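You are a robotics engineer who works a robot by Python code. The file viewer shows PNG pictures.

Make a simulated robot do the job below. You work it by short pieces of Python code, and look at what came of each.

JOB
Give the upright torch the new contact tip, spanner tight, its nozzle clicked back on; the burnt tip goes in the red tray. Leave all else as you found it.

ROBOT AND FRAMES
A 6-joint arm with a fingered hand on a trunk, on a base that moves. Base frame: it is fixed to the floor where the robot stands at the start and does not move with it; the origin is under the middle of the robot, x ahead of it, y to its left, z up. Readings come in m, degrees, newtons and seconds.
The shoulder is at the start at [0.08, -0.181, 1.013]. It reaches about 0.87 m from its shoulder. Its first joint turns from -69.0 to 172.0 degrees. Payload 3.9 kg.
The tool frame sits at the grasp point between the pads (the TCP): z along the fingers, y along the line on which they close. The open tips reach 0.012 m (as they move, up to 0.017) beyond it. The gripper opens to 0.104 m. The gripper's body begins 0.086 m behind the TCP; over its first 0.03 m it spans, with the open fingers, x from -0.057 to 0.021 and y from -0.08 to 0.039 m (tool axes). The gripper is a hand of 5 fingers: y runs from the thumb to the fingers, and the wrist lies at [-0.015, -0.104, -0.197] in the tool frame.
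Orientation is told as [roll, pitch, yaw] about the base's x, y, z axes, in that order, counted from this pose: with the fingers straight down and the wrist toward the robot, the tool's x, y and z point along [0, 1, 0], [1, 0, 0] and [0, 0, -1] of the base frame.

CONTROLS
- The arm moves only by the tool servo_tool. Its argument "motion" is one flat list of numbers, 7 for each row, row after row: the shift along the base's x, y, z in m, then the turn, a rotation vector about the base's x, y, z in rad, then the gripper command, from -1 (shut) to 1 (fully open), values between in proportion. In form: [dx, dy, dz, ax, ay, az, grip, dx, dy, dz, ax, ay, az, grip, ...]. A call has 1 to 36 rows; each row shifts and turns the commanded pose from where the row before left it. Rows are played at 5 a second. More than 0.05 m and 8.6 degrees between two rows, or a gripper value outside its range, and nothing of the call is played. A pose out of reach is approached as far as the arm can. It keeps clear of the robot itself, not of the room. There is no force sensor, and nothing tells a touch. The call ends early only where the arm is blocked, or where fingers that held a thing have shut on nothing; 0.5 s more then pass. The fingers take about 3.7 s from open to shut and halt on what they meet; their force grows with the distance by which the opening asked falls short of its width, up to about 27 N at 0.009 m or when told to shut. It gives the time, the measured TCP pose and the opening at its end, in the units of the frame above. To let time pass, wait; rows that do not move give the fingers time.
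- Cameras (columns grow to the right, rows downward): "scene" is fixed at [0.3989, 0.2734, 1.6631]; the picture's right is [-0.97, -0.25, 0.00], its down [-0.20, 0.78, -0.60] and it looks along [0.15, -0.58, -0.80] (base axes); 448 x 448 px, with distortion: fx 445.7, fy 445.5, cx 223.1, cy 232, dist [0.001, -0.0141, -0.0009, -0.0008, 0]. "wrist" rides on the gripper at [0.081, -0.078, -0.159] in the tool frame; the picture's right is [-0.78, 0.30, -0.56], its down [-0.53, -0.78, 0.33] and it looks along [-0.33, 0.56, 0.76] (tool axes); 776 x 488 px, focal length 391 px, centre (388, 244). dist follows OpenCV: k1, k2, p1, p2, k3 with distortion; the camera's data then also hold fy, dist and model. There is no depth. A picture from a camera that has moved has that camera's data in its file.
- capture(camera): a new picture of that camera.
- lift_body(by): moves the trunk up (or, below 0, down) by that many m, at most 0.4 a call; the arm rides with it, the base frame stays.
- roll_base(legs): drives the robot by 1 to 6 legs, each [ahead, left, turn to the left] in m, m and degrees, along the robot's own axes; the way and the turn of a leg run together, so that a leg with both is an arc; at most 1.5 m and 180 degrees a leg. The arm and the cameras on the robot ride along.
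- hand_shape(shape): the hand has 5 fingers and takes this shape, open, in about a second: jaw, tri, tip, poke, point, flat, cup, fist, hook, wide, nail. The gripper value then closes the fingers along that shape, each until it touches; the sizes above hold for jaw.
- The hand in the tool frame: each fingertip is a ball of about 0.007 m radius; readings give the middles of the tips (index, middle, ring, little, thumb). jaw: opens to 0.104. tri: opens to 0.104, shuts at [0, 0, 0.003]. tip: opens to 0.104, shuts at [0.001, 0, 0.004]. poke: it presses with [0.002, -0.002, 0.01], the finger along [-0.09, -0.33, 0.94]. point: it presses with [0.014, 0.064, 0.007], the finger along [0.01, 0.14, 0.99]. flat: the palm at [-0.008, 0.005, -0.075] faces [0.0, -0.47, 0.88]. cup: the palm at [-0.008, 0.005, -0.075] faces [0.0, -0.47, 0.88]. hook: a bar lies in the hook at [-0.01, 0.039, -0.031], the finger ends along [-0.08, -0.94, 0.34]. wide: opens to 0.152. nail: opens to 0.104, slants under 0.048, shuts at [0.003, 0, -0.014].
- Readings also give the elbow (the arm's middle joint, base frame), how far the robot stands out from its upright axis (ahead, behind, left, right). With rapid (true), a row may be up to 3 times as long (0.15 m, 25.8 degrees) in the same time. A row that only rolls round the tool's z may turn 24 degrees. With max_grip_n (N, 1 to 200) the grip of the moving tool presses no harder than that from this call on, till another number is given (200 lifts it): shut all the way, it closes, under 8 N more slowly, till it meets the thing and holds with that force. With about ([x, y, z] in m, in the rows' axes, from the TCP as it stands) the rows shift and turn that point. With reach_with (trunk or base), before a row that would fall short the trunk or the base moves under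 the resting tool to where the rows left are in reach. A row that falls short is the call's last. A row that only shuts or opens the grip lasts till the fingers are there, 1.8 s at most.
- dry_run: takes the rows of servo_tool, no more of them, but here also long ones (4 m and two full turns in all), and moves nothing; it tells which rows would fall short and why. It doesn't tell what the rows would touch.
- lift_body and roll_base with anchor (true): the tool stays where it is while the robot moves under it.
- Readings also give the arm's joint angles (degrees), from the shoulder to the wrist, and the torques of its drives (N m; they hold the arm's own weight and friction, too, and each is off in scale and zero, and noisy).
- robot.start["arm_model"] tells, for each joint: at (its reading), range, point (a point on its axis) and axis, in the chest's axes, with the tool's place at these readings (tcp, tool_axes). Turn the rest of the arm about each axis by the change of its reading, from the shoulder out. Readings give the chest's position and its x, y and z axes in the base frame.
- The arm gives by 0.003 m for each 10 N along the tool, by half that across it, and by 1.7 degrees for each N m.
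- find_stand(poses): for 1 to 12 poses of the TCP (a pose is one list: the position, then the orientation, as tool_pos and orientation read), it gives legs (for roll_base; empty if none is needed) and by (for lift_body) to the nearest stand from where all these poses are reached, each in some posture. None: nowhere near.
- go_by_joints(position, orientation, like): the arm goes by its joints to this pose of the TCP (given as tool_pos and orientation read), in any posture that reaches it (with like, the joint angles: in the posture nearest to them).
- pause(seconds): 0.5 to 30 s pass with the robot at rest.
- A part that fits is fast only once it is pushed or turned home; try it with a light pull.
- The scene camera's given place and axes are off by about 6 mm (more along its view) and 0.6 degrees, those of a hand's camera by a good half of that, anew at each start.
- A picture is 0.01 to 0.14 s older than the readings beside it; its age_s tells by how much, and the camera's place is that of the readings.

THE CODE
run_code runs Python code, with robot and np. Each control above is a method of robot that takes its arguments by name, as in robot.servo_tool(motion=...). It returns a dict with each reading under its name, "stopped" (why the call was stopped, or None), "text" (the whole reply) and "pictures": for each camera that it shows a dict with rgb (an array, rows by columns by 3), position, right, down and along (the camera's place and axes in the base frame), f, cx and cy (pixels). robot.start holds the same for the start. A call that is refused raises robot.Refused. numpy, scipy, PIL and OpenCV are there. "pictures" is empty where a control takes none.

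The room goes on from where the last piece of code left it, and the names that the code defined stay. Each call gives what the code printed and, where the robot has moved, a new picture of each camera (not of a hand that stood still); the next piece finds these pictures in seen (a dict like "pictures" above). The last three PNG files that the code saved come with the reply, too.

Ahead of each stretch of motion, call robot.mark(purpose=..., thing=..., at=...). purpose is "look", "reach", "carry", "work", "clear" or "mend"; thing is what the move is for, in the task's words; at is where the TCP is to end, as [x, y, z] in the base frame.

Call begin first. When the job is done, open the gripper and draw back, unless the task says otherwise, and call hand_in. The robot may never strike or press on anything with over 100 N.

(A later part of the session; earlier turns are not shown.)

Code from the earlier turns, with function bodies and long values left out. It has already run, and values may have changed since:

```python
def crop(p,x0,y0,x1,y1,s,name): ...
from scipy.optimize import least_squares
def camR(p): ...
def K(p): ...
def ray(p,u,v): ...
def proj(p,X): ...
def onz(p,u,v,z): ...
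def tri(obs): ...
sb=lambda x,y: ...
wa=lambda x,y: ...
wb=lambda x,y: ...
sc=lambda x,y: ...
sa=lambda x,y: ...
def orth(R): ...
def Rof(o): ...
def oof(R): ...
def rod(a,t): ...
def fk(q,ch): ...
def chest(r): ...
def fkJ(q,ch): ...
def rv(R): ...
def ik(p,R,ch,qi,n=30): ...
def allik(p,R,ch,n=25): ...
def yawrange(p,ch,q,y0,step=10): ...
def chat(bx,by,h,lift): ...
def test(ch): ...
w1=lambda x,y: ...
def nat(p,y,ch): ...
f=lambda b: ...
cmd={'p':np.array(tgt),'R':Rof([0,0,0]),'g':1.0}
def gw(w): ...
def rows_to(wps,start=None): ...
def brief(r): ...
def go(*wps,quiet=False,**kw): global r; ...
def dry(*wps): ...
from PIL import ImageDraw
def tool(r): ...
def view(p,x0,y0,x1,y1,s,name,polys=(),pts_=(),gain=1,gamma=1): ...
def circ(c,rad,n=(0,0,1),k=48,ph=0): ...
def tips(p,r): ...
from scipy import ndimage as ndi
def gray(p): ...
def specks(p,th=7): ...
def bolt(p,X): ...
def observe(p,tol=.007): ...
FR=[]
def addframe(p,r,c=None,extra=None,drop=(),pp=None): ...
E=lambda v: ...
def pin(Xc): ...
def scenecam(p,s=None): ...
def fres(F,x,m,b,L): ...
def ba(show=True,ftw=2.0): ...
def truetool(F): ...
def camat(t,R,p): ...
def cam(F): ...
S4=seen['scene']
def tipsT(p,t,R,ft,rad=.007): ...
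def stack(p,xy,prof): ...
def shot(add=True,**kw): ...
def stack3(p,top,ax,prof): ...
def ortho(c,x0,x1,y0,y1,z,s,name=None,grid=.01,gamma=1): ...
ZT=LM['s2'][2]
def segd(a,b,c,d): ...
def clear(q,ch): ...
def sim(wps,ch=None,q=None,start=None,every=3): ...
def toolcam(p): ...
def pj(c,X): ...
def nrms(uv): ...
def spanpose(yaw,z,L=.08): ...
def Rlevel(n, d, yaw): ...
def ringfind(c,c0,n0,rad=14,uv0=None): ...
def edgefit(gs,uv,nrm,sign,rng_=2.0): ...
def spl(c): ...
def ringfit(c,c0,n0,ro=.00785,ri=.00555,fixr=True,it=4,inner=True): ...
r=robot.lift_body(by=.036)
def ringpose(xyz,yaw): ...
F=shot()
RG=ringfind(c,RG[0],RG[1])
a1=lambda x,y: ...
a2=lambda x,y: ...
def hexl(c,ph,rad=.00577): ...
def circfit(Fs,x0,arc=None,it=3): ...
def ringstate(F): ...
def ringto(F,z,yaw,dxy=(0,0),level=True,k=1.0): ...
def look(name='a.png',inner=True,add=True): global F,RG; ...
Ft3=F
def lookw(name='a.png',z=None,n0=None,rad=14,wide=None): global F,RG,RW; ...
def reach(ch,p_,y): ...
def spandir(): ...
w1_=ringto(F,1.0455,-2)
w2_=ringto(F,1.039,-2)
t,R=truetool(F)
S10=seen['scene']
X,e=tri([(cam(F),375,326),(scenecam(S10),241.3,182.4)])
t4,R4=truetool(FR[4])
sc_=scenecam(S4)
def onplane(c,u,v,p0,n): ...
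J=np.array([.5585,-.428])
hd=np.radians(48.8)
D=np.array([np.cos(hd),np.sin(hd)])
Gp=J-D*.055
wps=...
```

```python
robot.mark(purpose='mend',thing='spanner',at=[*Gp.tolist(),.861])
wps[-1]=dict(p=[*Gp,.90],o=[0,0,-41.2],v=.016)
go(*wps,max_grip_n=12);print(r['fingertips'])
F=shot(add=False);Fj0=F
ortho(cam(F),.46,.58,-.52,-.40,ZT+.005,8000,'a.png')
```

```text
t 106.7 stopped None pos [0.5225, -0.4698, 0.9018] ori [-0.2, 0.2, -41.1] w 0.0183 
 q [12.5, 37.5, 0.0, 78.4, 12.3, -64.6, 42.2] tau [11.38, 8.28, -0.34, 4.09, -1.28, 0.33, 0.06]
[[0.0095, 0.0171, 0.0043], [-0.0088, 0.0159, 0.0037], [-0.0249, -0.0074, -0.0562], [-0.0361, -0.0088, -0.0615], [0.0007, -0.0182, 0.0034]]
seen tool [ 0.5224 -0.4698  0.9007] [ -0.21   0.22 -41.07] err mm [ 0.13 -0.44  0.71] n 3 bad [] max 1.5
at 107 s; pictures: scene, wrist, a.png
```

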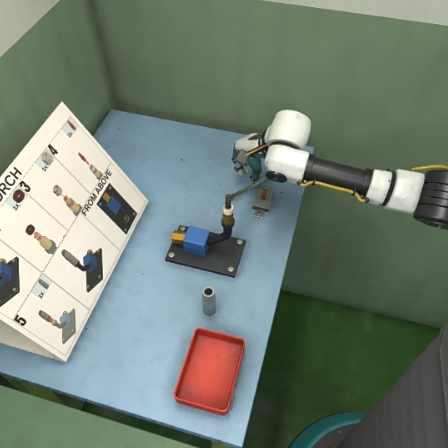

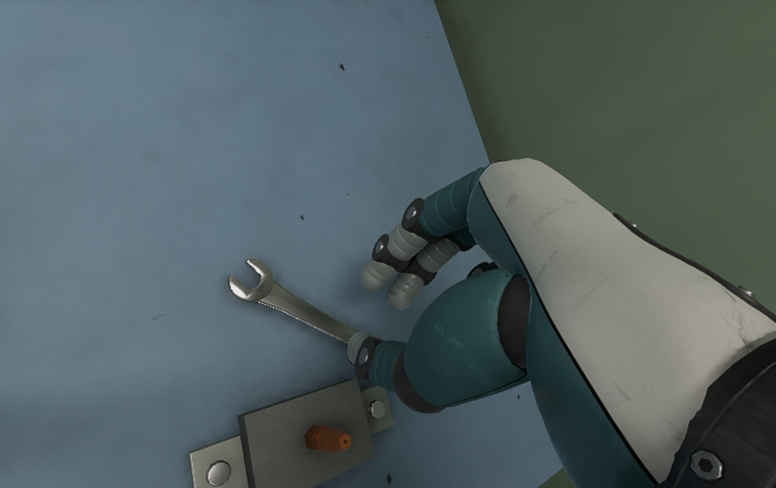

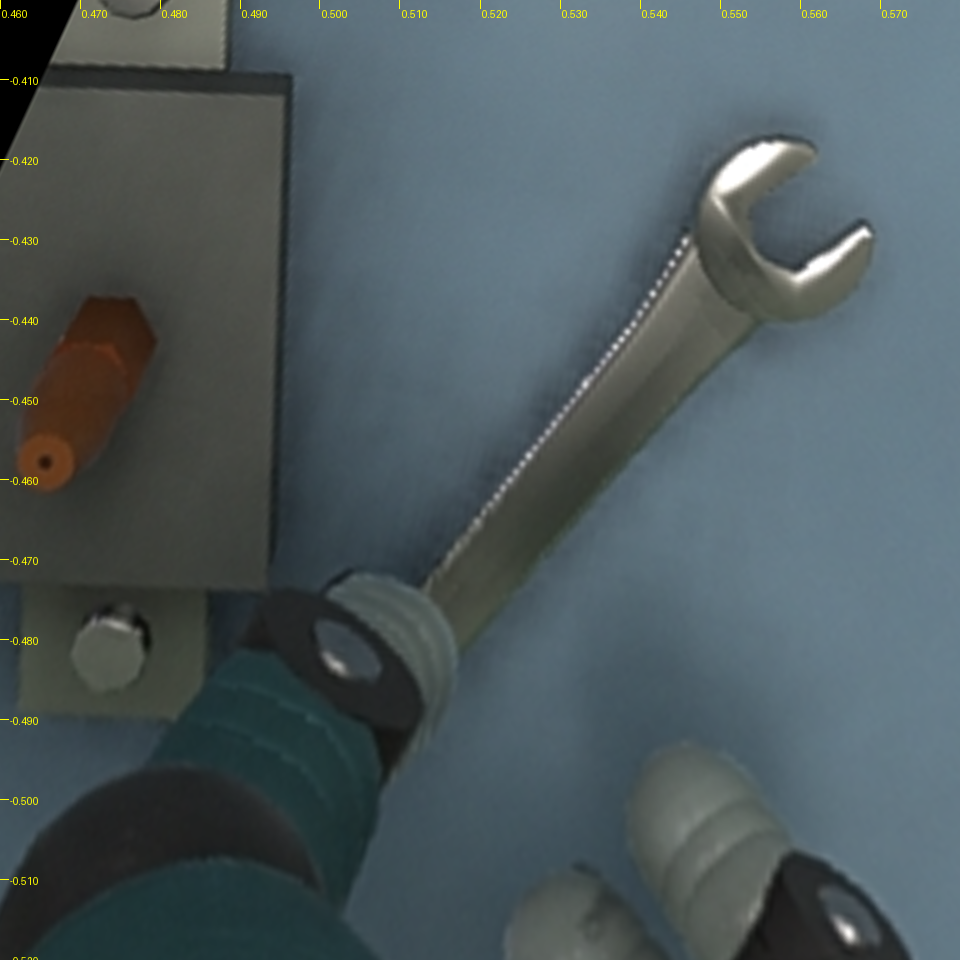

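```python
Gp=Gp-D*.002
go(dict(p=[*Gp,.868],v=.012),dict(p=[*Gp,.8605],n=3))
F=shot(add=False);Fj1=F
ortho(cam(F),.535,.575,-.452,-.412,ZT+.0045,25000,'a.png',grid=.005,gamma=.7)
```

```text
t 108.1 stopped None pos [0.5221, -0.471, 0.8624] ori [-0.2, 0.2, -41.1] w 0.0186 
 q [13.3, 34.5, 0.0, 71.5, 9.8, -58.2, 41.2] tau [11.15, 7.45, -0.55, 4.0, -1.1, 0.26, 0.06]
seen tool [ 0.5218 -0.4716  0.862 ] [ -0.21   0.16 -41.02] err mm [ 0.85 -0.67  1.49] n 1 bad [] max 1.2
at 108 s; pictures: scene, wrist, a.png
```

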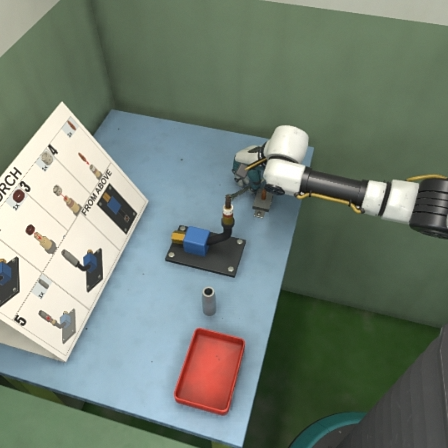

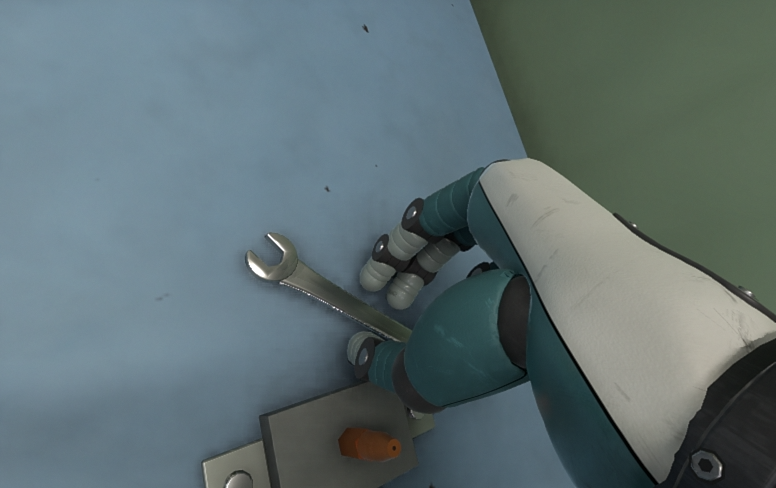

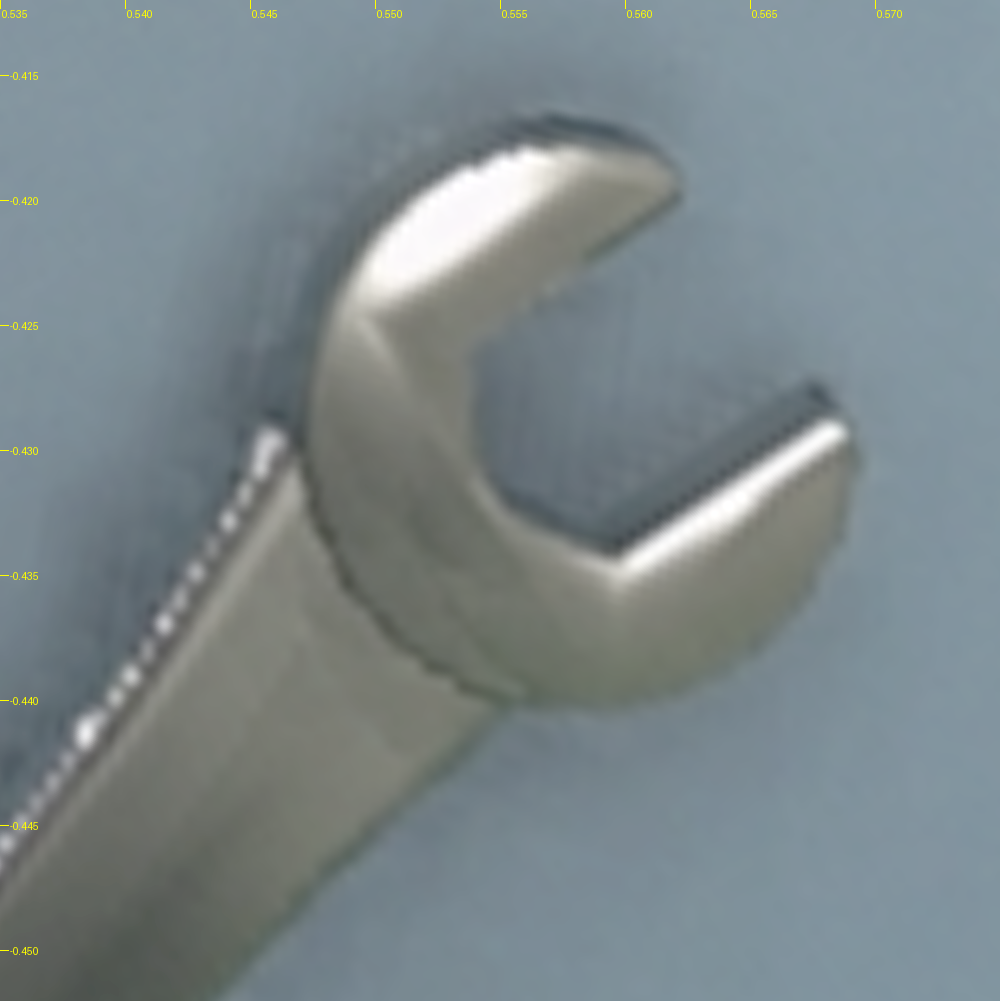

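```python
go(dict(p=[*Gp,.860],n=1),dict(g=-1,n=1),max_grip_n=12);print(r['fingertips'])
F=shot(add=False);Fj2=F
view(F['p'],220,200,470,400,4,'a.png',gamma=.7)
robot.mark(purpose='carry',thing='spanner',at=[.49,.025,.893])
go(dict(p=[*Gp,.878],v=.006));print(r['fingertips'])
F=shot(add=False);Fj3=F
view(F['p'],220,200,470,400,4,'b.png',gamma=.7)
```

```text
t 109.3 stopped None pos [0.5219, -0.4711, 0.8633] ori [-0.2, 0.1, -41.1] w 0.0 
 q [13.5, 34.5, 0.0, 71.3, 9.9, -58.2, 41.1] tau [8.24, 6.92, -0.2, 4.0, -0.84, 0.05, 0.13]
[[0.0087, 0.0046, 0.0034], [-0.0086, 0.0062, 0.0032], [-0.0254, -0.0079, -0.057], [-0.0371, -0.0073, -0.0629], [0.0004, -0.0064, 0.0019]]
seen tool [ 0.5221 -0.4714  0.8635] [ -0.22   0.08 -41.04] err mm [ 1.17 -0.56  3.5 ] n 2 bad [] max 1.0
t 110.5 stopped None pos [0.5205, -0.4708, 0.8784] ori [-0.2, 0.2, -41.1] w 0.0 
 q [12.6, 35.8, 0.0, 74.8, 10.8, -61.0, 41.8] tau [11.49, 8.42, -0.11, 4.7, -1.26, 0.25, 0.15]
[[0.0083, 0.0047, 0.0044], [-0.0101, 0.0037, 0.0028], [-0.0253, -0.0045, -0.0643], [-0.0367, -0.0059, -0.07], [0.0002, -0.0017, 0.0019]]
seen tool [ 0.5213 -0.4707  0.8777] [ -0.22   0.17 -41.05] err mm [ 0.3   0.14 -0.27] n 2 bad [] max 1.0
at 110 s; pictures: scene, wrist, a.png, b.png
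```

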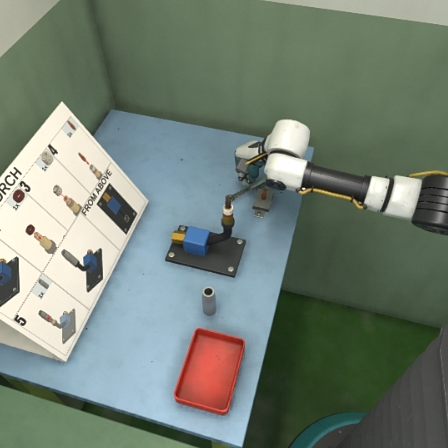

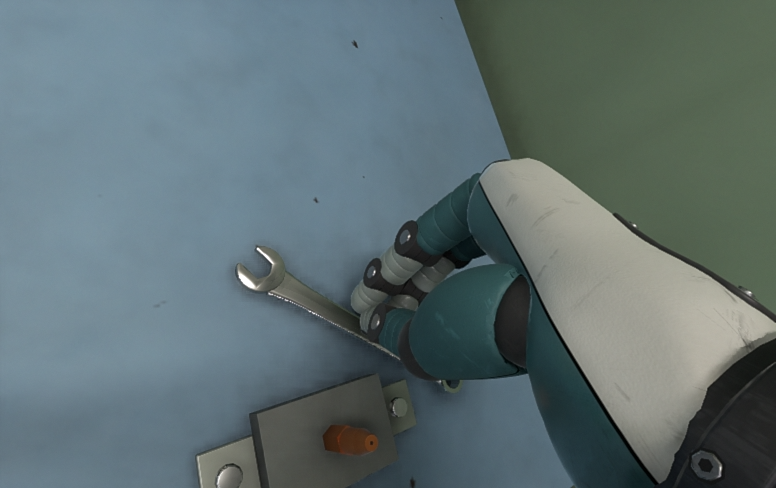

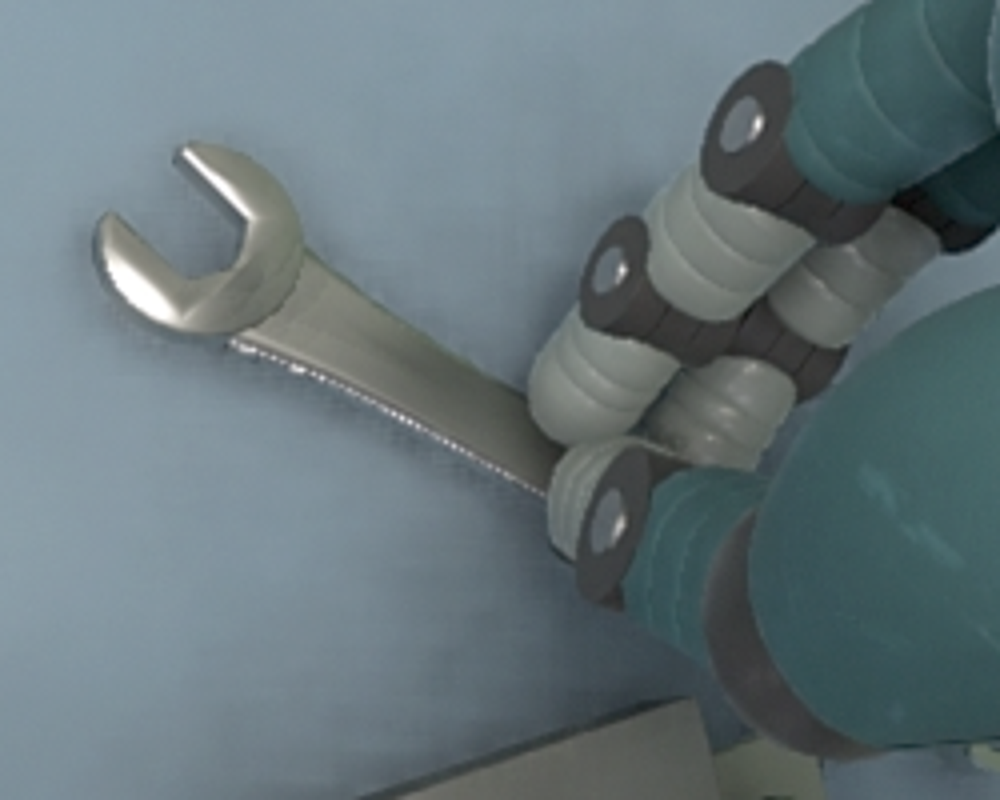

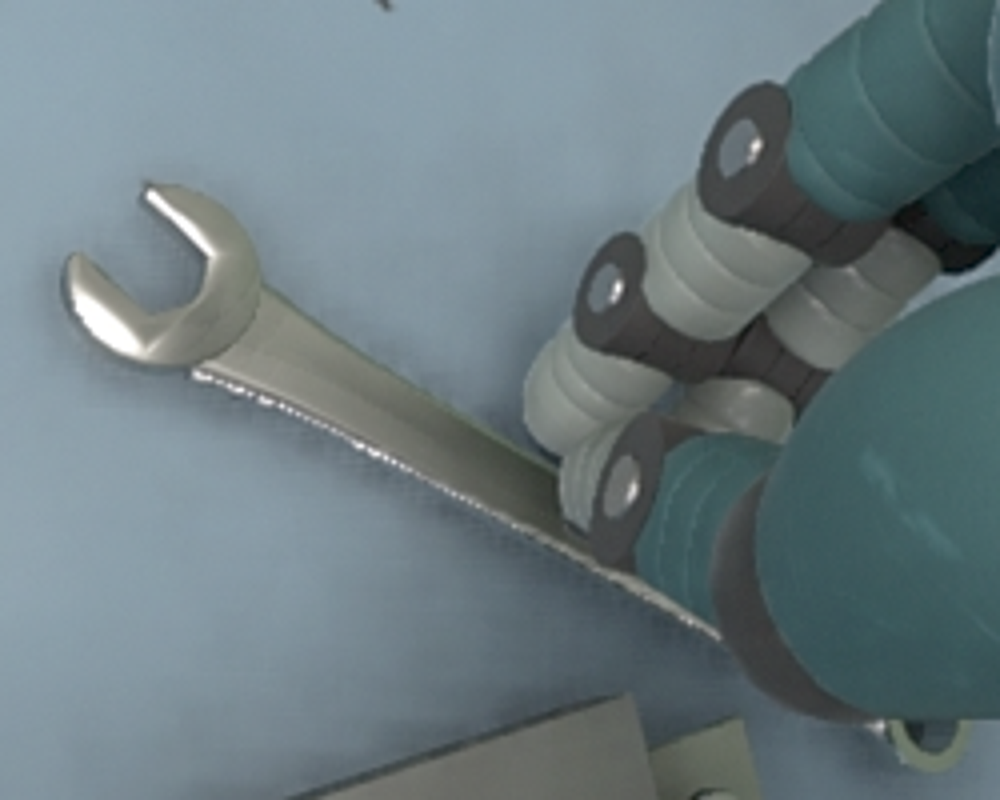

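```python
Yd=np.array([D[1],-D[0]]);Gq=Gp+Yd*.028
robot.mark(purpose='mend',thing='spanner',at=[*Gq.tolist(),.862])
go(dict(p=[*Gp,.872],g=gw(.019),gnow=True,n=4),dict(p=[*Gp,.861],n=3));print(r['fingertips'])
go(dict(g=-1,n=1),max_grip_n=3);print(r['fingertips'])
F=shot(add=False);view(F['p'],220,200,470,400,4,'a.png',gamma=.7)
```

```text
t 112.3 stopped None pos [0.5214, -0.4706, 0.8626] ori [-0.2, 0.1, -41.1] w 0.0199 
 q [13.4, 34.3, 0.0, 71.3, 9.6, -58.2, 41.2] tau [10.08, 7.29, -0.44, 3.86, -0.92, 0.22, 0.01]
[[0.0087, 0.016, 0.0039], [-0.0089, 0.0168, 0.0034], [-0.0252, -0.0071, -0.0556], [-0.0374, -0.0078, -0.0615], [-0.0003, -0.0183, 0.0029]]
t 113.8 stopped None pos [0.5224, -0.4706, 0.8633] ori [-0.2, 0.1, -41.1] w 0.0018 
 q [13.5, 34.4, 0.0, 71.2, 9.8, -58.1, 41.1] tau [9.31, 7.54, -0.29, 3.5, -1.04, 0.18, 0.07]
[[0.0078, 0.0062, 0.0043], [-0.0093, 0.0064, 0.0036], [-0.0255, -0.007, -0.0589], [-0.0354, -0.0083, -0.0643], [0.0005, -0.0109, 0.0023]]
seen tool [ 0.5223 -0.4707  0.8626] [ -0.2    0.11 -41.02] err mm [1.34 0.21 1.58] n 2 bad [] max 0.8
at 114 s; pictures: scene, wrist, a.png
```

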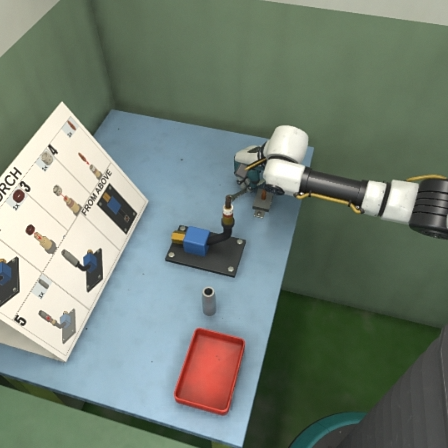

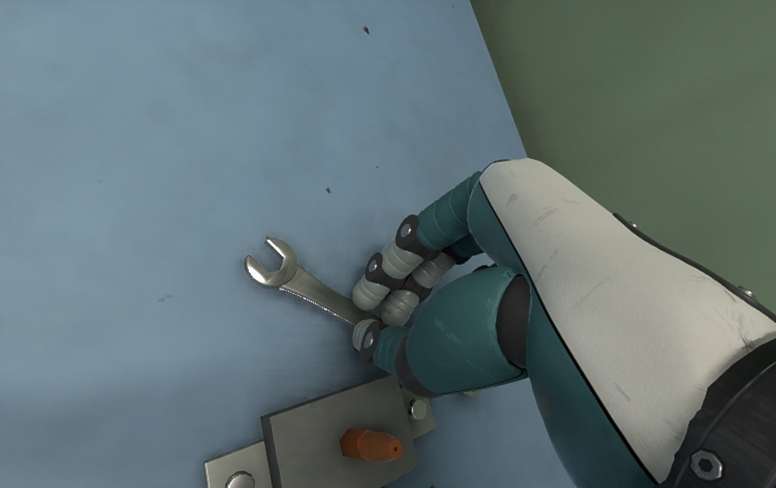

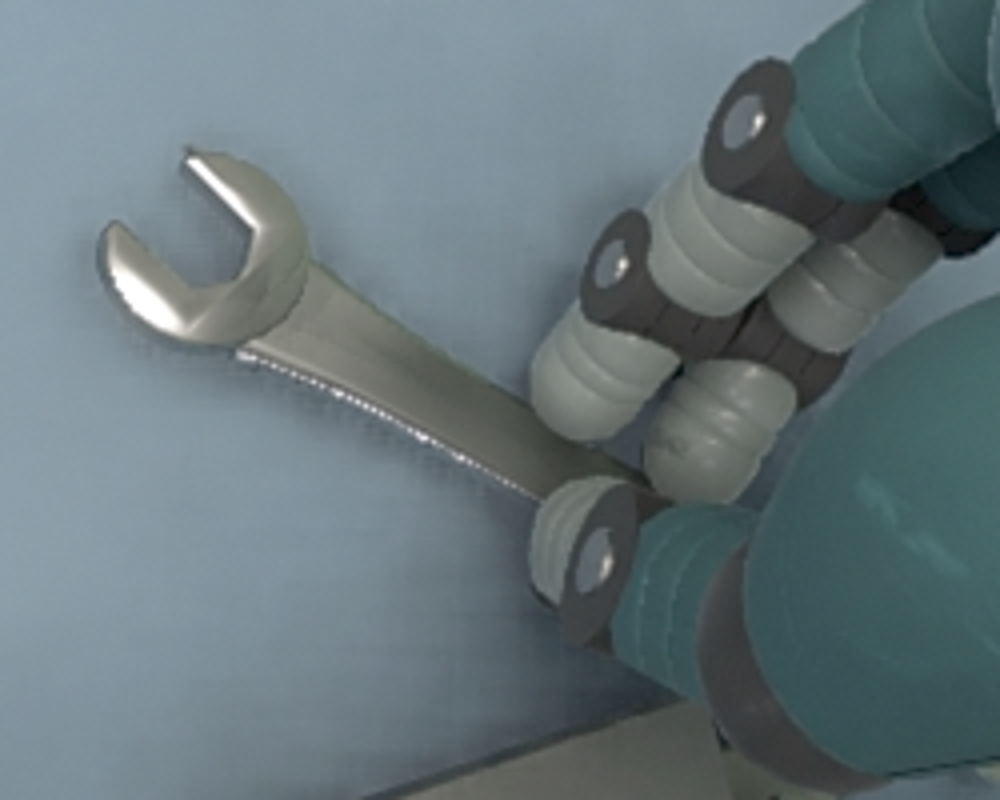

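```python
go(dict(p=[*Gp,.862],n=1),dict(p=[*Gq,.862],v=.006),dict(p=[*Gq,.868],n=2));print(r['fingertips'])
F=shot(add=False);ortho(cam(F),.48,.60,-.54,-.42,ZT+.005,8000,'a.png')
```

```text
t 115.9 stopped None pos [0.5426, -0.4876, 0.8667] ori [-0.2, 0.2, -41.1] w 0.0 
 q [20.0, 33.9, 0.0, 63.2, 10.2, -56.2, 36.9] tau [11.96, 8.07, -0.59, 4.68, -1.31, 0.35, 0.18]
[[0.0085, 0.0041, 0.0027], [-0.0086, 0.003, 0.0031], [-0.0252, -0.0058, -0.0614], [-0.0362, -0.0071, -0.067], [-0.0002, -0.0075, 0.0022]]
seen tool [ 0.5427 -0.4886  0.8665] [ -0.18   0.23 -41.07] err mm [ 0.72  0.73 -1.5 ] n 2 bad [] max 1.1
at 116 s; pictures: scene, wrist, a.png
```

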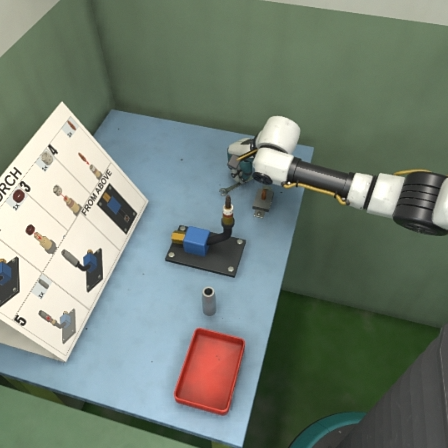

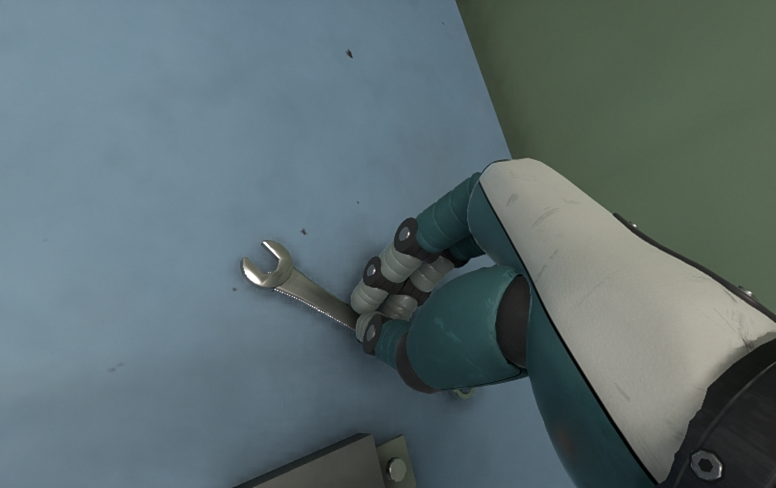

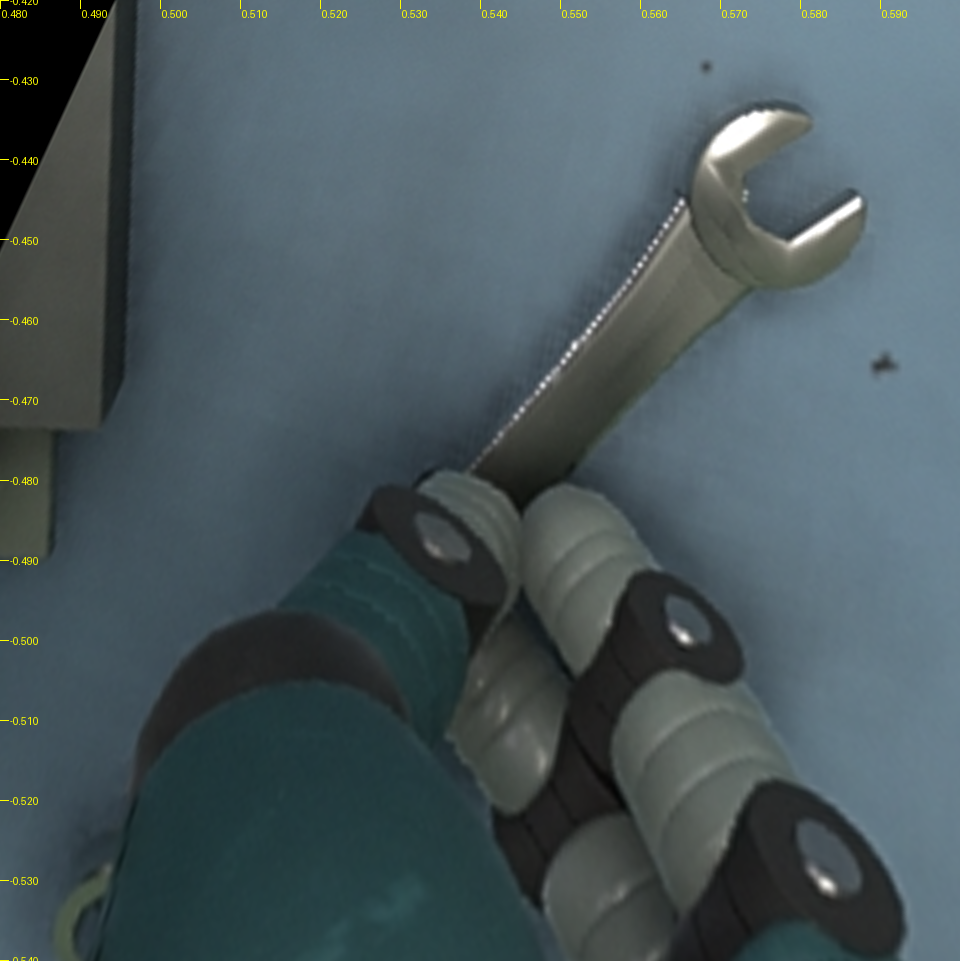

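```python
J=np.array([.5778,-.4445]);hd=np.radians(48.0);D=np.array([np.cos(hd),np.sin(hd)])
Gp=J-D*(.058+.003);print(Gp)
robot.mark(purpose='reach',thing='spanner',at=[*Gp.tolist(),.8425])
go(dict(g=gw(.02),n=1),dict(p=[*Gp,.91],v=.02),quiet=True)
r=robot.hand_shape(shape='nail');cmd['g']=1.0
go(dict(g=gw(.021),n=1),dict(p=[*Gp,.868],o=[0,0,-42],v=.01),max_grip_n=8);print(r['fingertips'])
F=shot(add=False);Fj4=F;ortho(cam(F),.48,.60,-.55,-.42,ZT+.005,8000,'a.png')
S=robot.capture(camera='scene')['pictures']['scene'];ortho(scenecam(S),.48,.60,-.55,-.42,ZT+.005,6000,'b.png')
```

```text
[ 0.537  -0.4898]
t 122.5 stopped None pos [0.5381, -0.4897, 0.8693] ori [-0.1, 0.3, -42.1] w 0.0204 
 q [18.9, 34.5, 0.0, 64.4, 10.3, -56.9, 38.4] tau [11.83, 8.58, -0.49, 4.8, -1.21, 0.39, 0.08]
[[0.0032, 0.0178, -0.0128], [-0.0084, -0.0039, -0.047], [-0.0261, -0.007, -0.055], [-0.0365, -0.0081, -0.0618], [0.0024, -0.019, -0.0151]]
seen tool [ 0.5379 -0.49    0.8682] [ -0.1    0.34 -42.05] err mm [ 0.92 -0.17  0.15] n 2 bad [] max 1.2
at 123 s; pictures: scene, wrist, a.png, b.png
```

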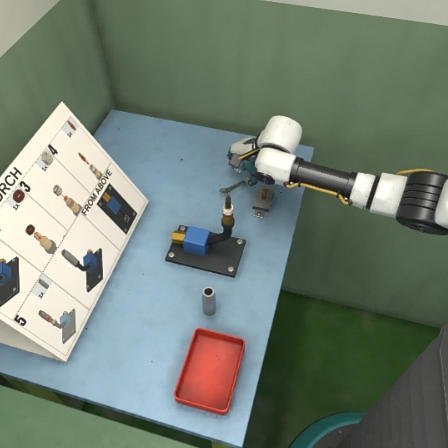

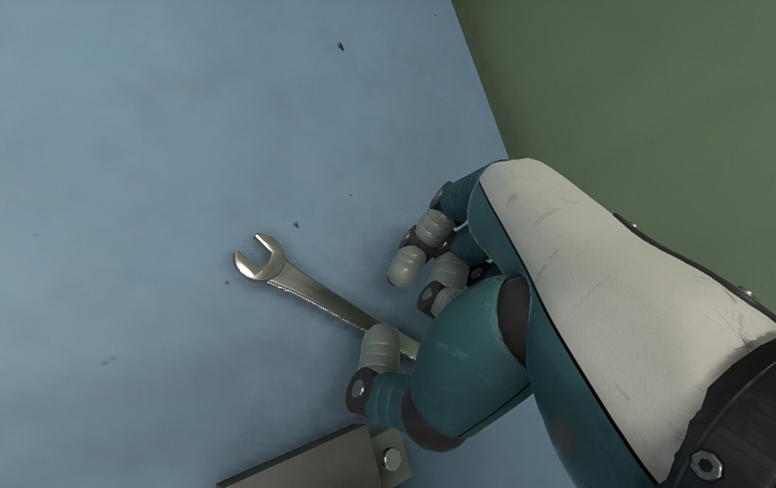

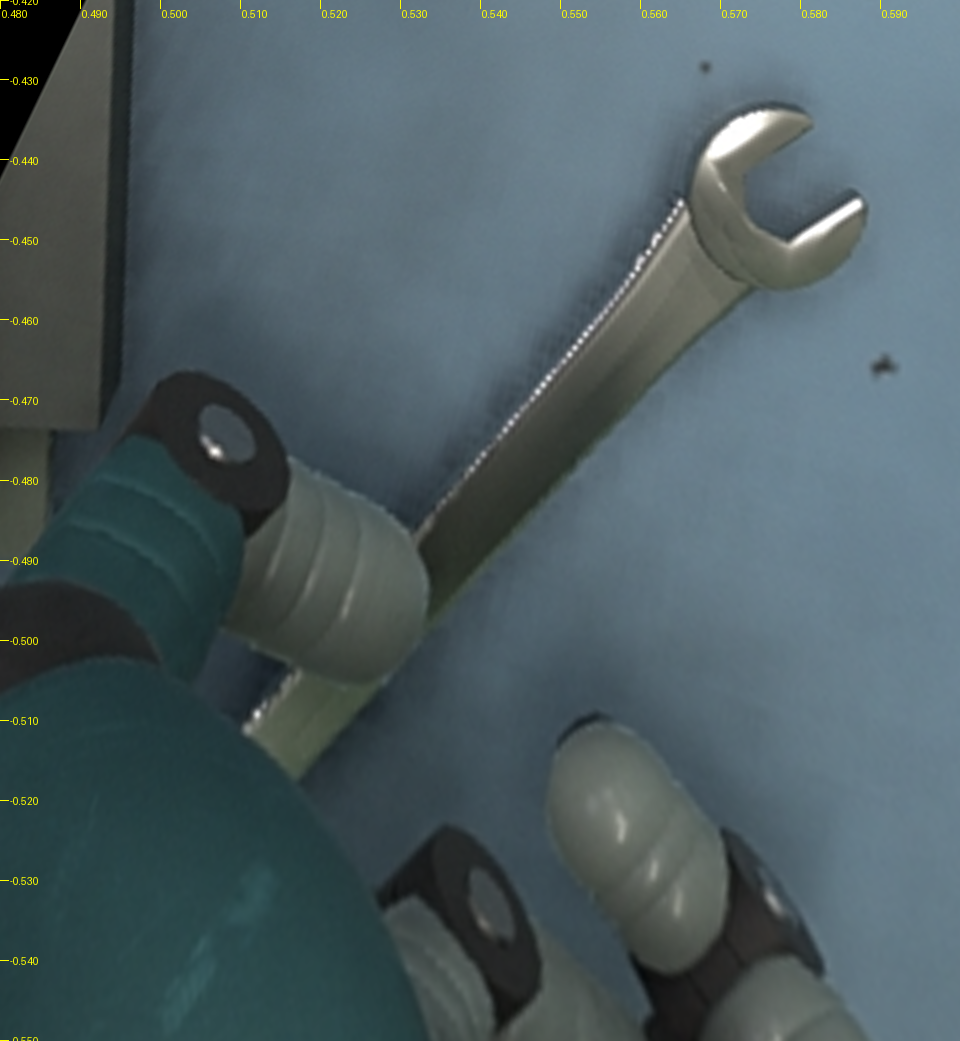

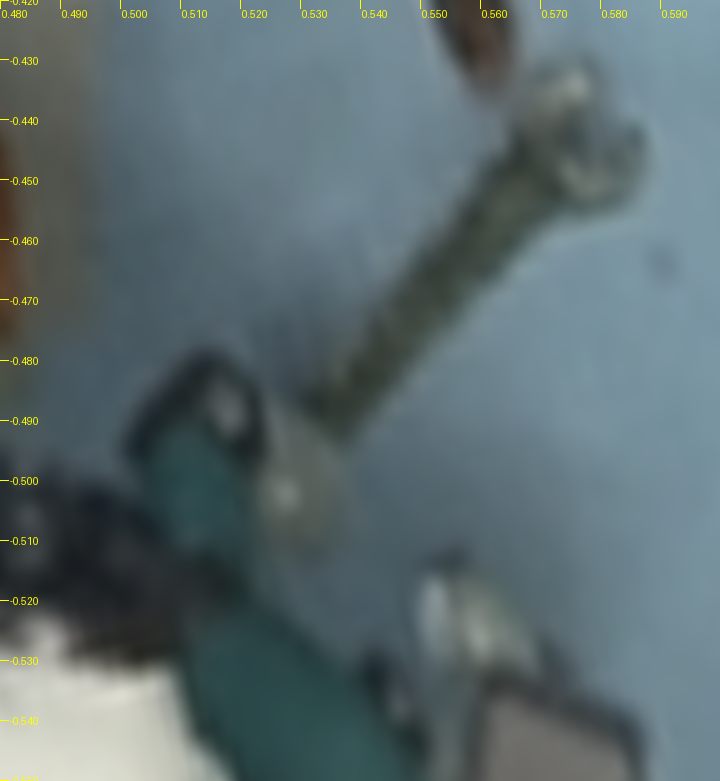

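```python
Gp=Gp+[-.0003,0]
go(dict(p=[*Gp,.85],v=.009),dict(p=[*Gp,.8422],n=3))
F=shot(add=False);Fj5=F
go(dict(g=-1,n=1),dict(n=1),max_grip_n=6);print(r['fingertips'])
F=shot(add=False);Fj6=F;view(F['p'],220,190,470,390,4,'a.png',gamma=.7)
robot.mark(purpose='carry',thing='spanner',at=[.53,-.33,1.02])
go(dict(p=[*Gp,.860],v=.006));print(r['fingertips'])
F=shot(add=False);Fj7=F;view(F['p'],220,190,470,390,4,'b.png',gamma=.7)
```

```text
t 124.2 stopped None pos [0.5368, -0.4892, 0.8441] ori [-0.1, 0.2, -42.1] w 0.0209 
 q [20.1, 32.7, 0.0, 58.9, 8.8, -52.3, 37.8] tau [11.05, 7.31, -0.12, 4.12, -1.1, 0.13, 0.1]
seen tool [ 0.5378 -0.4905  0.8437] [ -0.14   0.27 -42.03] err mm [ 1.16 -0.66  1.53] n 2 bad [] max 1.5
t 126.2 stopped None pos [0.5368, -0.4888, 0.8438] ori [-0.1, 0.3, -42.1] w 0.0052 
 q [20.0, 32.7, 0.0, 59.1, 8.9, -52.4, 37.8] tau [10.95, 7.89, -0.75, 3.62, -1.05, 0.23, 0.04]
[[0.0042, 0.0074, -0.0128], [-0.0088, -0.0038, -0.053], [-0.0249, -0.0073, -0.061], [-0.0357, -0.0078, -0.0653], [0.0018, -0.0123, -0.0155]]
seen tool [ 0.5372 -0.4895  0.8436] [ -0.1    0.3  -42.04] err mm [0.5  0.35 1.36] n 2 bad [] max 1.7
t 127.1 stopped None pos [0.5347, -0.4909, 0.8598] ori [-0.1, 0.3, -42.1] w 0.0033 
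 q [18.9, 34.0, 0.0, 63.1, 9.9, -55.4, 38.4] tau [12.35, 8.51, -0.17, 4.5, -1.21, 0.3, 0.07]
[[0.0045, 0.0045, -0.0155], [-0.0085, -0.002, -0.0574], [-0.0248, -0.0053, -0.0654], [-0.0371, -0.0059, -0.0697], [0.0029, -0.0143, -0.0143]]
seen tool [ 0.5364 -0.4908  0.8593] [ -0.1    0.3  -42.05] err mm [-0.3  -0.94 -0.7 ] n 2 bad [] max 2.3
at 127 s; pictures: scene, wrist, a.png, b.png
```

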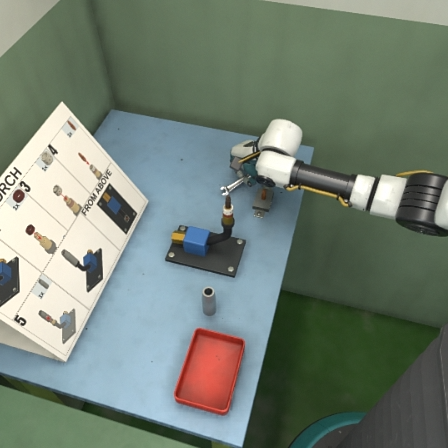

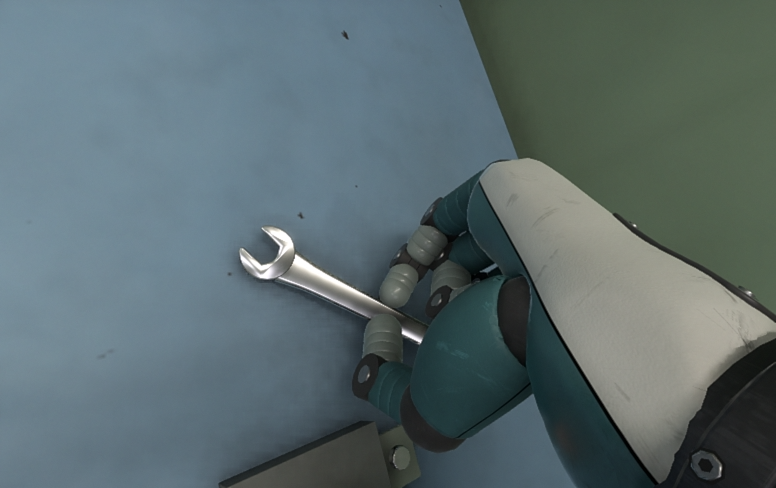

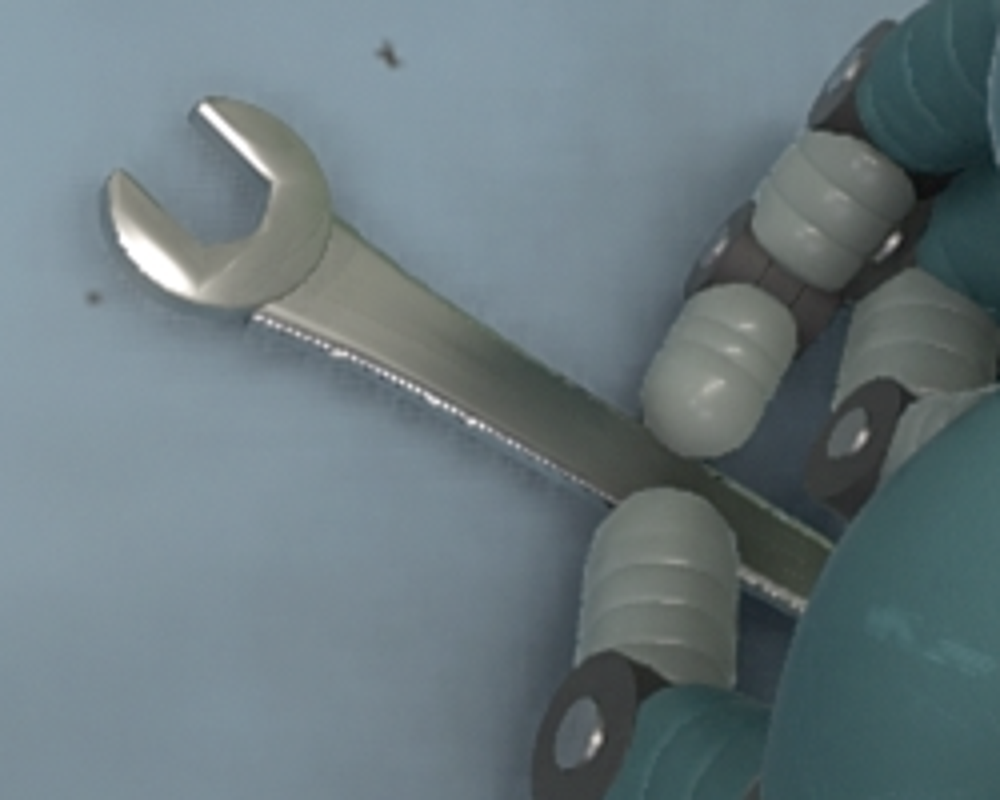

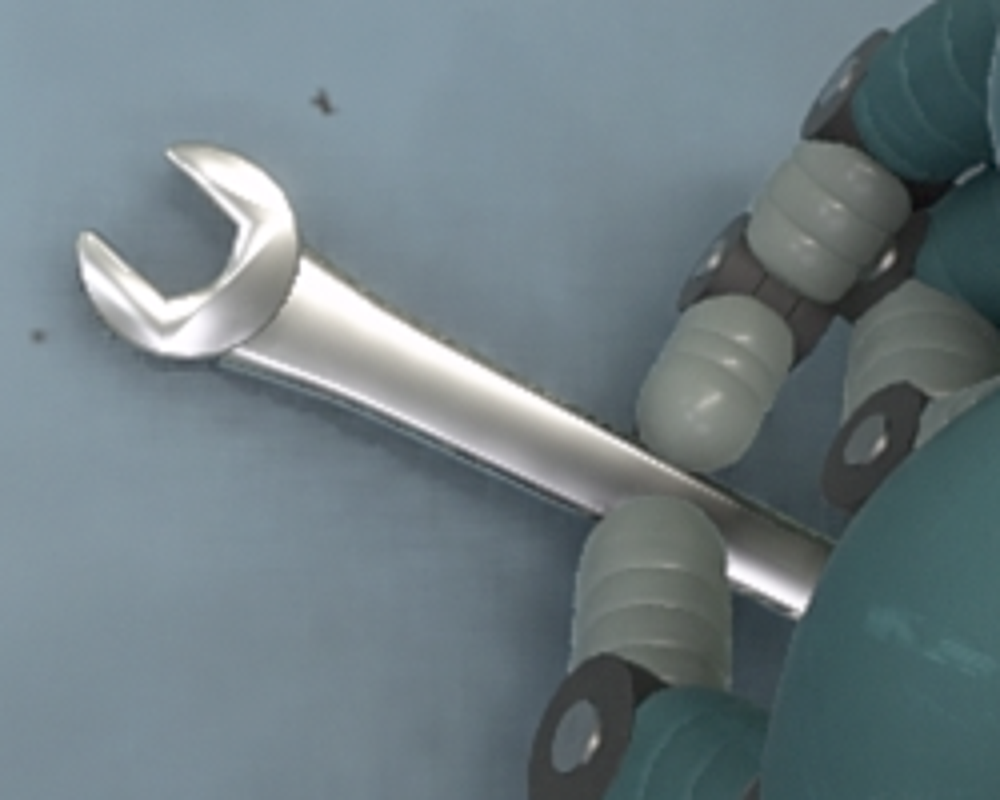

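```python
def orthoR(c,o,Rm,x0,x1,y0,y1,s,name,gamma=.7,polys=()):
    cc=dict(c);cc['position']=Rm.T@(c['position']-o);cc['right'],cc['down'],cc['along']=(Rm.T@camR(c)).T
    im=ortho(cc,x0,x1,y0,y1,0,s,None,grid=.005,gamma=gamma);d=ImageDraw.Draw(im)
    for pl in polys:d.line([((x-x0)*s,(y1-y)*s) for x,y in np.array(pl)[:,:2]],fill='lime')
    im.save(name)
Rz=lambda a:E([0,0,np.radians(a)])
o5=np.array([.5778,-.4445,ZT+.0043])
orthoR(cam(Fj5),o5,Rz(47.6),-.055,.015,-.014,.014,18000,'a.png')
orthoR(cam(Fj4),o5,Rz(47.6),-.055,.015,-.014,.014,18000,'b.png')
orthoR(cam(Fj5),o5,Rz(47.6-15),-.016,.014,-.014,.014,35000,'c.png')
```

```text
at 127 s; pictures: a.png, b.png, c.png
```

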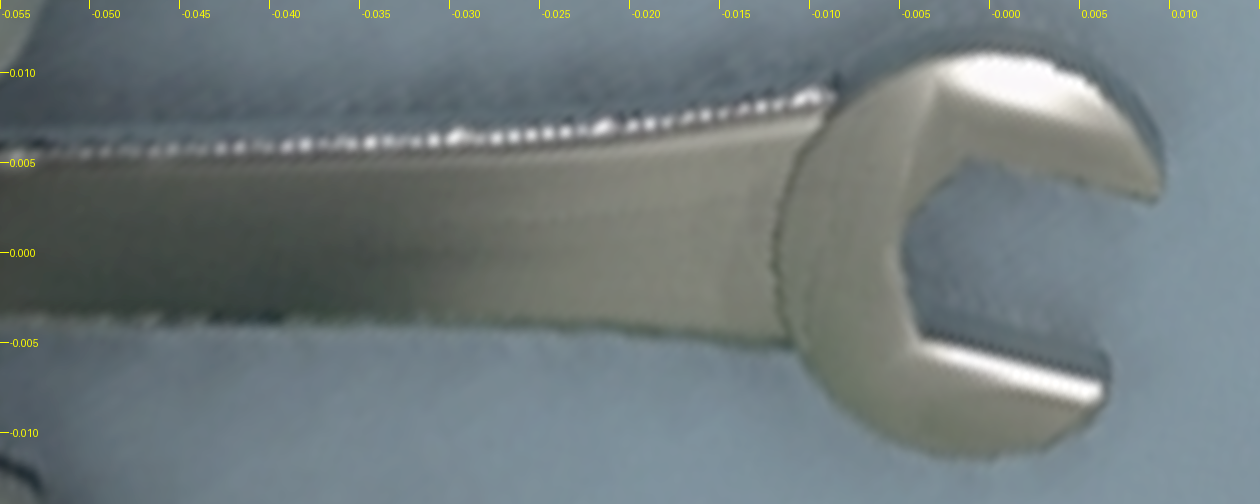

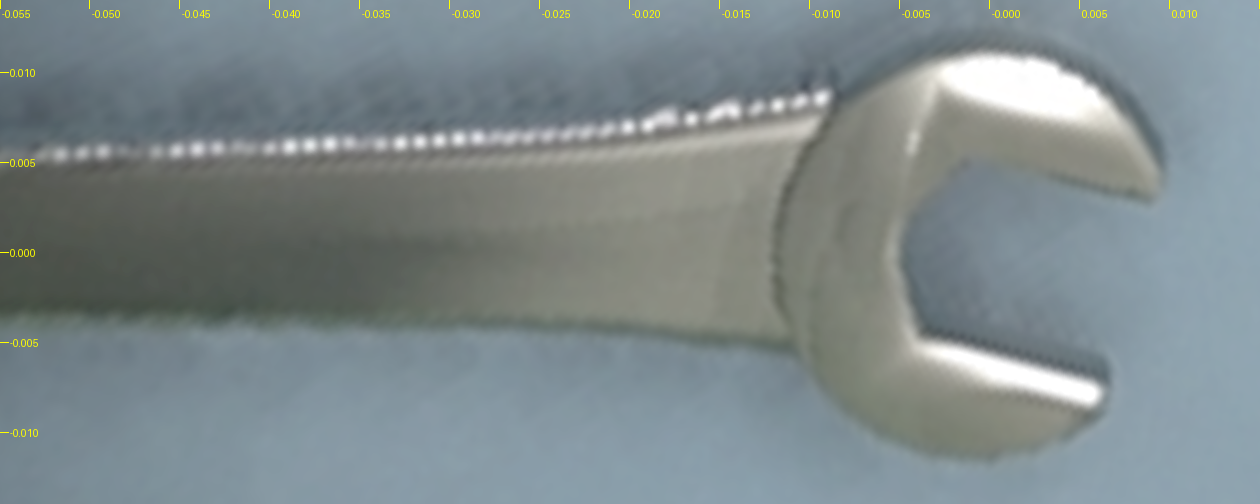

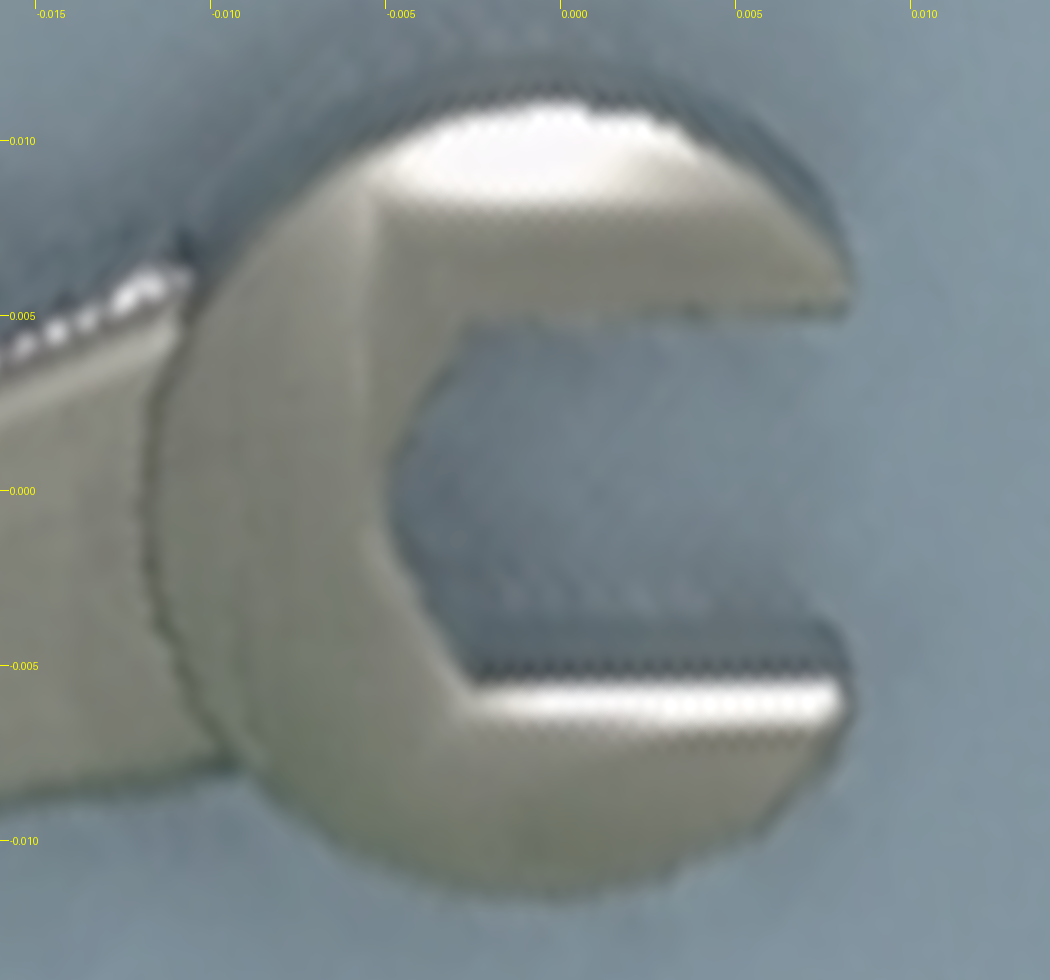

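```python
from scipy.interpolate import splprep,splev
half=np.array([(8.2,6.3),(5.7,9.2),(3.2,10.6),(0,11.3),(-3,11.0),(-6,9.75),(-9,7.2),(-11,3.8),(-11.7,0)])
outl=np.vstack([half,half[-2::-1]*[1,-1]]);tck,_=splprep(outl.T,s=0);outl=np.array(splev(np.linspace(.02,.98,60),tck)).T
lin=lambda a,b,n:np.linspace(a,b,n)
z0=lambda a:np.c_[a,np.zeros(len(a))]/1000
SH=np.array([(x,-np.interp(x,[-60,-50,-30,-20,-13],[4.05,4.1,4.3,4.8,5.5]),-1.2) for x in np.linspace(-46,-14,20)])/1000@Rz(15).T
JM=[z0(outl),z0(lin((7.2,5.17),(-2,5.17),14)),z0(lin((7.2,-5.17),(-2,-5.17),14)),z0(lin((-2.9,4.4),(-4.5,1.2),5)),z0(lin((-2.9,-4.4),(-4.5,-1.2),5)),SH]
JC=z0(np.array([(8.1,5.3),(-2.5,5.17),(-2.5,-5.17),(8.0,-5.3)]))
SU=Rz(15)@[1,0,0]
def jawfit(c,o,Rm,gz=None,L=.058,it=5,rng0=2.5,search=0,mask=None,gs=.0012):
    g=spl(c);o=np.array(o,float)
    nr=lambda m:(lambda t:np.stack([t[:,1],-t[:,0]],1)/np.linalg.norm(t,axis=1)[:,None])(np.gradient(m,axis=0))
    mod=lambda x:[pj(c,o+x[:3]+m@(E(x[3:])@Rm).T) for m in JM]
    x=np.zeros(6)
    if search:
        M=mod(x)[:5];Mm=np.vstack(M);Nn=np.vstack([nr(m) for m in M]);col=[ndi.gaussian_filter(c['rgb'][...,i].astype(float),.7) for i in range(3)];best=(0,)
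        for du in range(-search,search+1):
            for dv in range(-search,search+1):
                a=Mm+[du,dv]+Nn;b=Mm+[du,dv]-Nn
                s=(sum((ndi.map_coordinates(g_,a.T[::-1],order=1)-ndi.map_coordinates(g_,b.T[::-1],order=1))**2 for g_ in col)**.25).sum()
                if s>best[0]:best=(s,du,dv)
        o2=onz(c,*(pj(c,o)+best[1:]),o[2]);d=Rm@SU*L;Rm=E(np.cross(d,o2-o)/L**2)@Rm;o=o2
    for k in range(it):
        M=mod(x);Mm=np.vstack(M);Nn=np.vstack([nr(m) for m in M]);e,w=edgefit(g,Mm,Nn,0,rng0 if k<2 else 1.2);w=np.clip(w/15,0,1)
        if mask is not None:w=w*mask(Mm)
        def res(x):
            out=((np.vstack(mod(x))-e)*Nn).sum(1)*w/.35
            if gz is not None: out=np.r_[out,((o+x[:3]+E(x[3:])@Rm@(-L*SU-[0,0,.0022]))[2]-gz)/gs*3]
            return out
        so=least_squares(res,x,x_scale=[.001]*3+[.02]*3,loss='soft_l1');x=so.x
    return o+x[:3],E(x[3:])@Rm,float(np.sqrt(np.mean(so.fun**2)).round(2))
def jawpolys(c,J_): return [pj(c,J_[0]+m@J_[1].T) for m in JM]
def jawang(Rw):
    d=Rw@SU;n=Rw[:,2];s=np.cross([0,0,1],d);return 'shank hd %.1f jaw hd %.1f pitch(up) %.1f roll %.1f'%(np.degrees(np.arctan2(d[1],d[0])),np.degrees(np.arctan2(Rw[1,0],Rw[0,0])),np.degrees(np.arcsin(d[2])),np.degrees(np.arcsin(n@s)))
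def jawW(F,J_):
    t,R=truetool(F);return t+R@J_[0],R@J_[1]
def jawT(F,o,Rw):
    t,R=truetool(F);return R.T@(o-t),R.T@Rw
for F_ in(Fj4,Fj5,Fj6):
    JT=jawfit(toolcam(F_['p']),*jawT(F_,o5,Rz(32.6)),search=6);w=jawW(F_,JT);print(JT[0],w[0],jawang(w[1]),JT[2])
c=toolcam(Fj7['p']);Rm=E(np.radians([-22,0,0]))@JT[1]
JT=jawfit(c,onz(c,268,252,-.008),Rm,gz=-.0105,search=8);w=jawW(Fj7,JT);print(JT[0],w[0],jawang(w[1]),JT[2])
view(Fj7['p'],225,210,385,330,7,'a.png',jawpolys(c,JT),gamma=.7)
ortho(cam(Ft3),.44,.56,-.46,-.28,ZT+.011,6000,'b.png')
ortho(cam(FR[0]),.44,.56,-.46,-.28,ZT+.011,6000,'c.png')
```

```text
[ 0.0609 -0.0027  0.0078] [ 0.5766 -0.4429  0.8603] shank hd 47.6 jaw hd 32.7 pitch(up) -0.3 roll -3.8 0.82
[ 0.0612 -0.0029 -0.0155] [ 0.5767 -0.4431  0.8591] shank hd 47.9 jaw hd 32.9 pitch(up) 0.1 roll -2.9 0.84
[ 0.0615 -0.0042 -0.0156] [ 0.5753 -0.4411  0.8591] shank hd 47.7 jaw hd 32.7 pitch(up) -0.4 roll -3.1 0.72
[ 0.0604 -0.0049 -0.0028] [ 0.5732 -0.4426  0.862 ] shank hd 45.7 jaw hd 34.7 pitch(up) -9.2 roll 41.9 1.37
at 127 s; pictures: a.png, b.png, c.png
```

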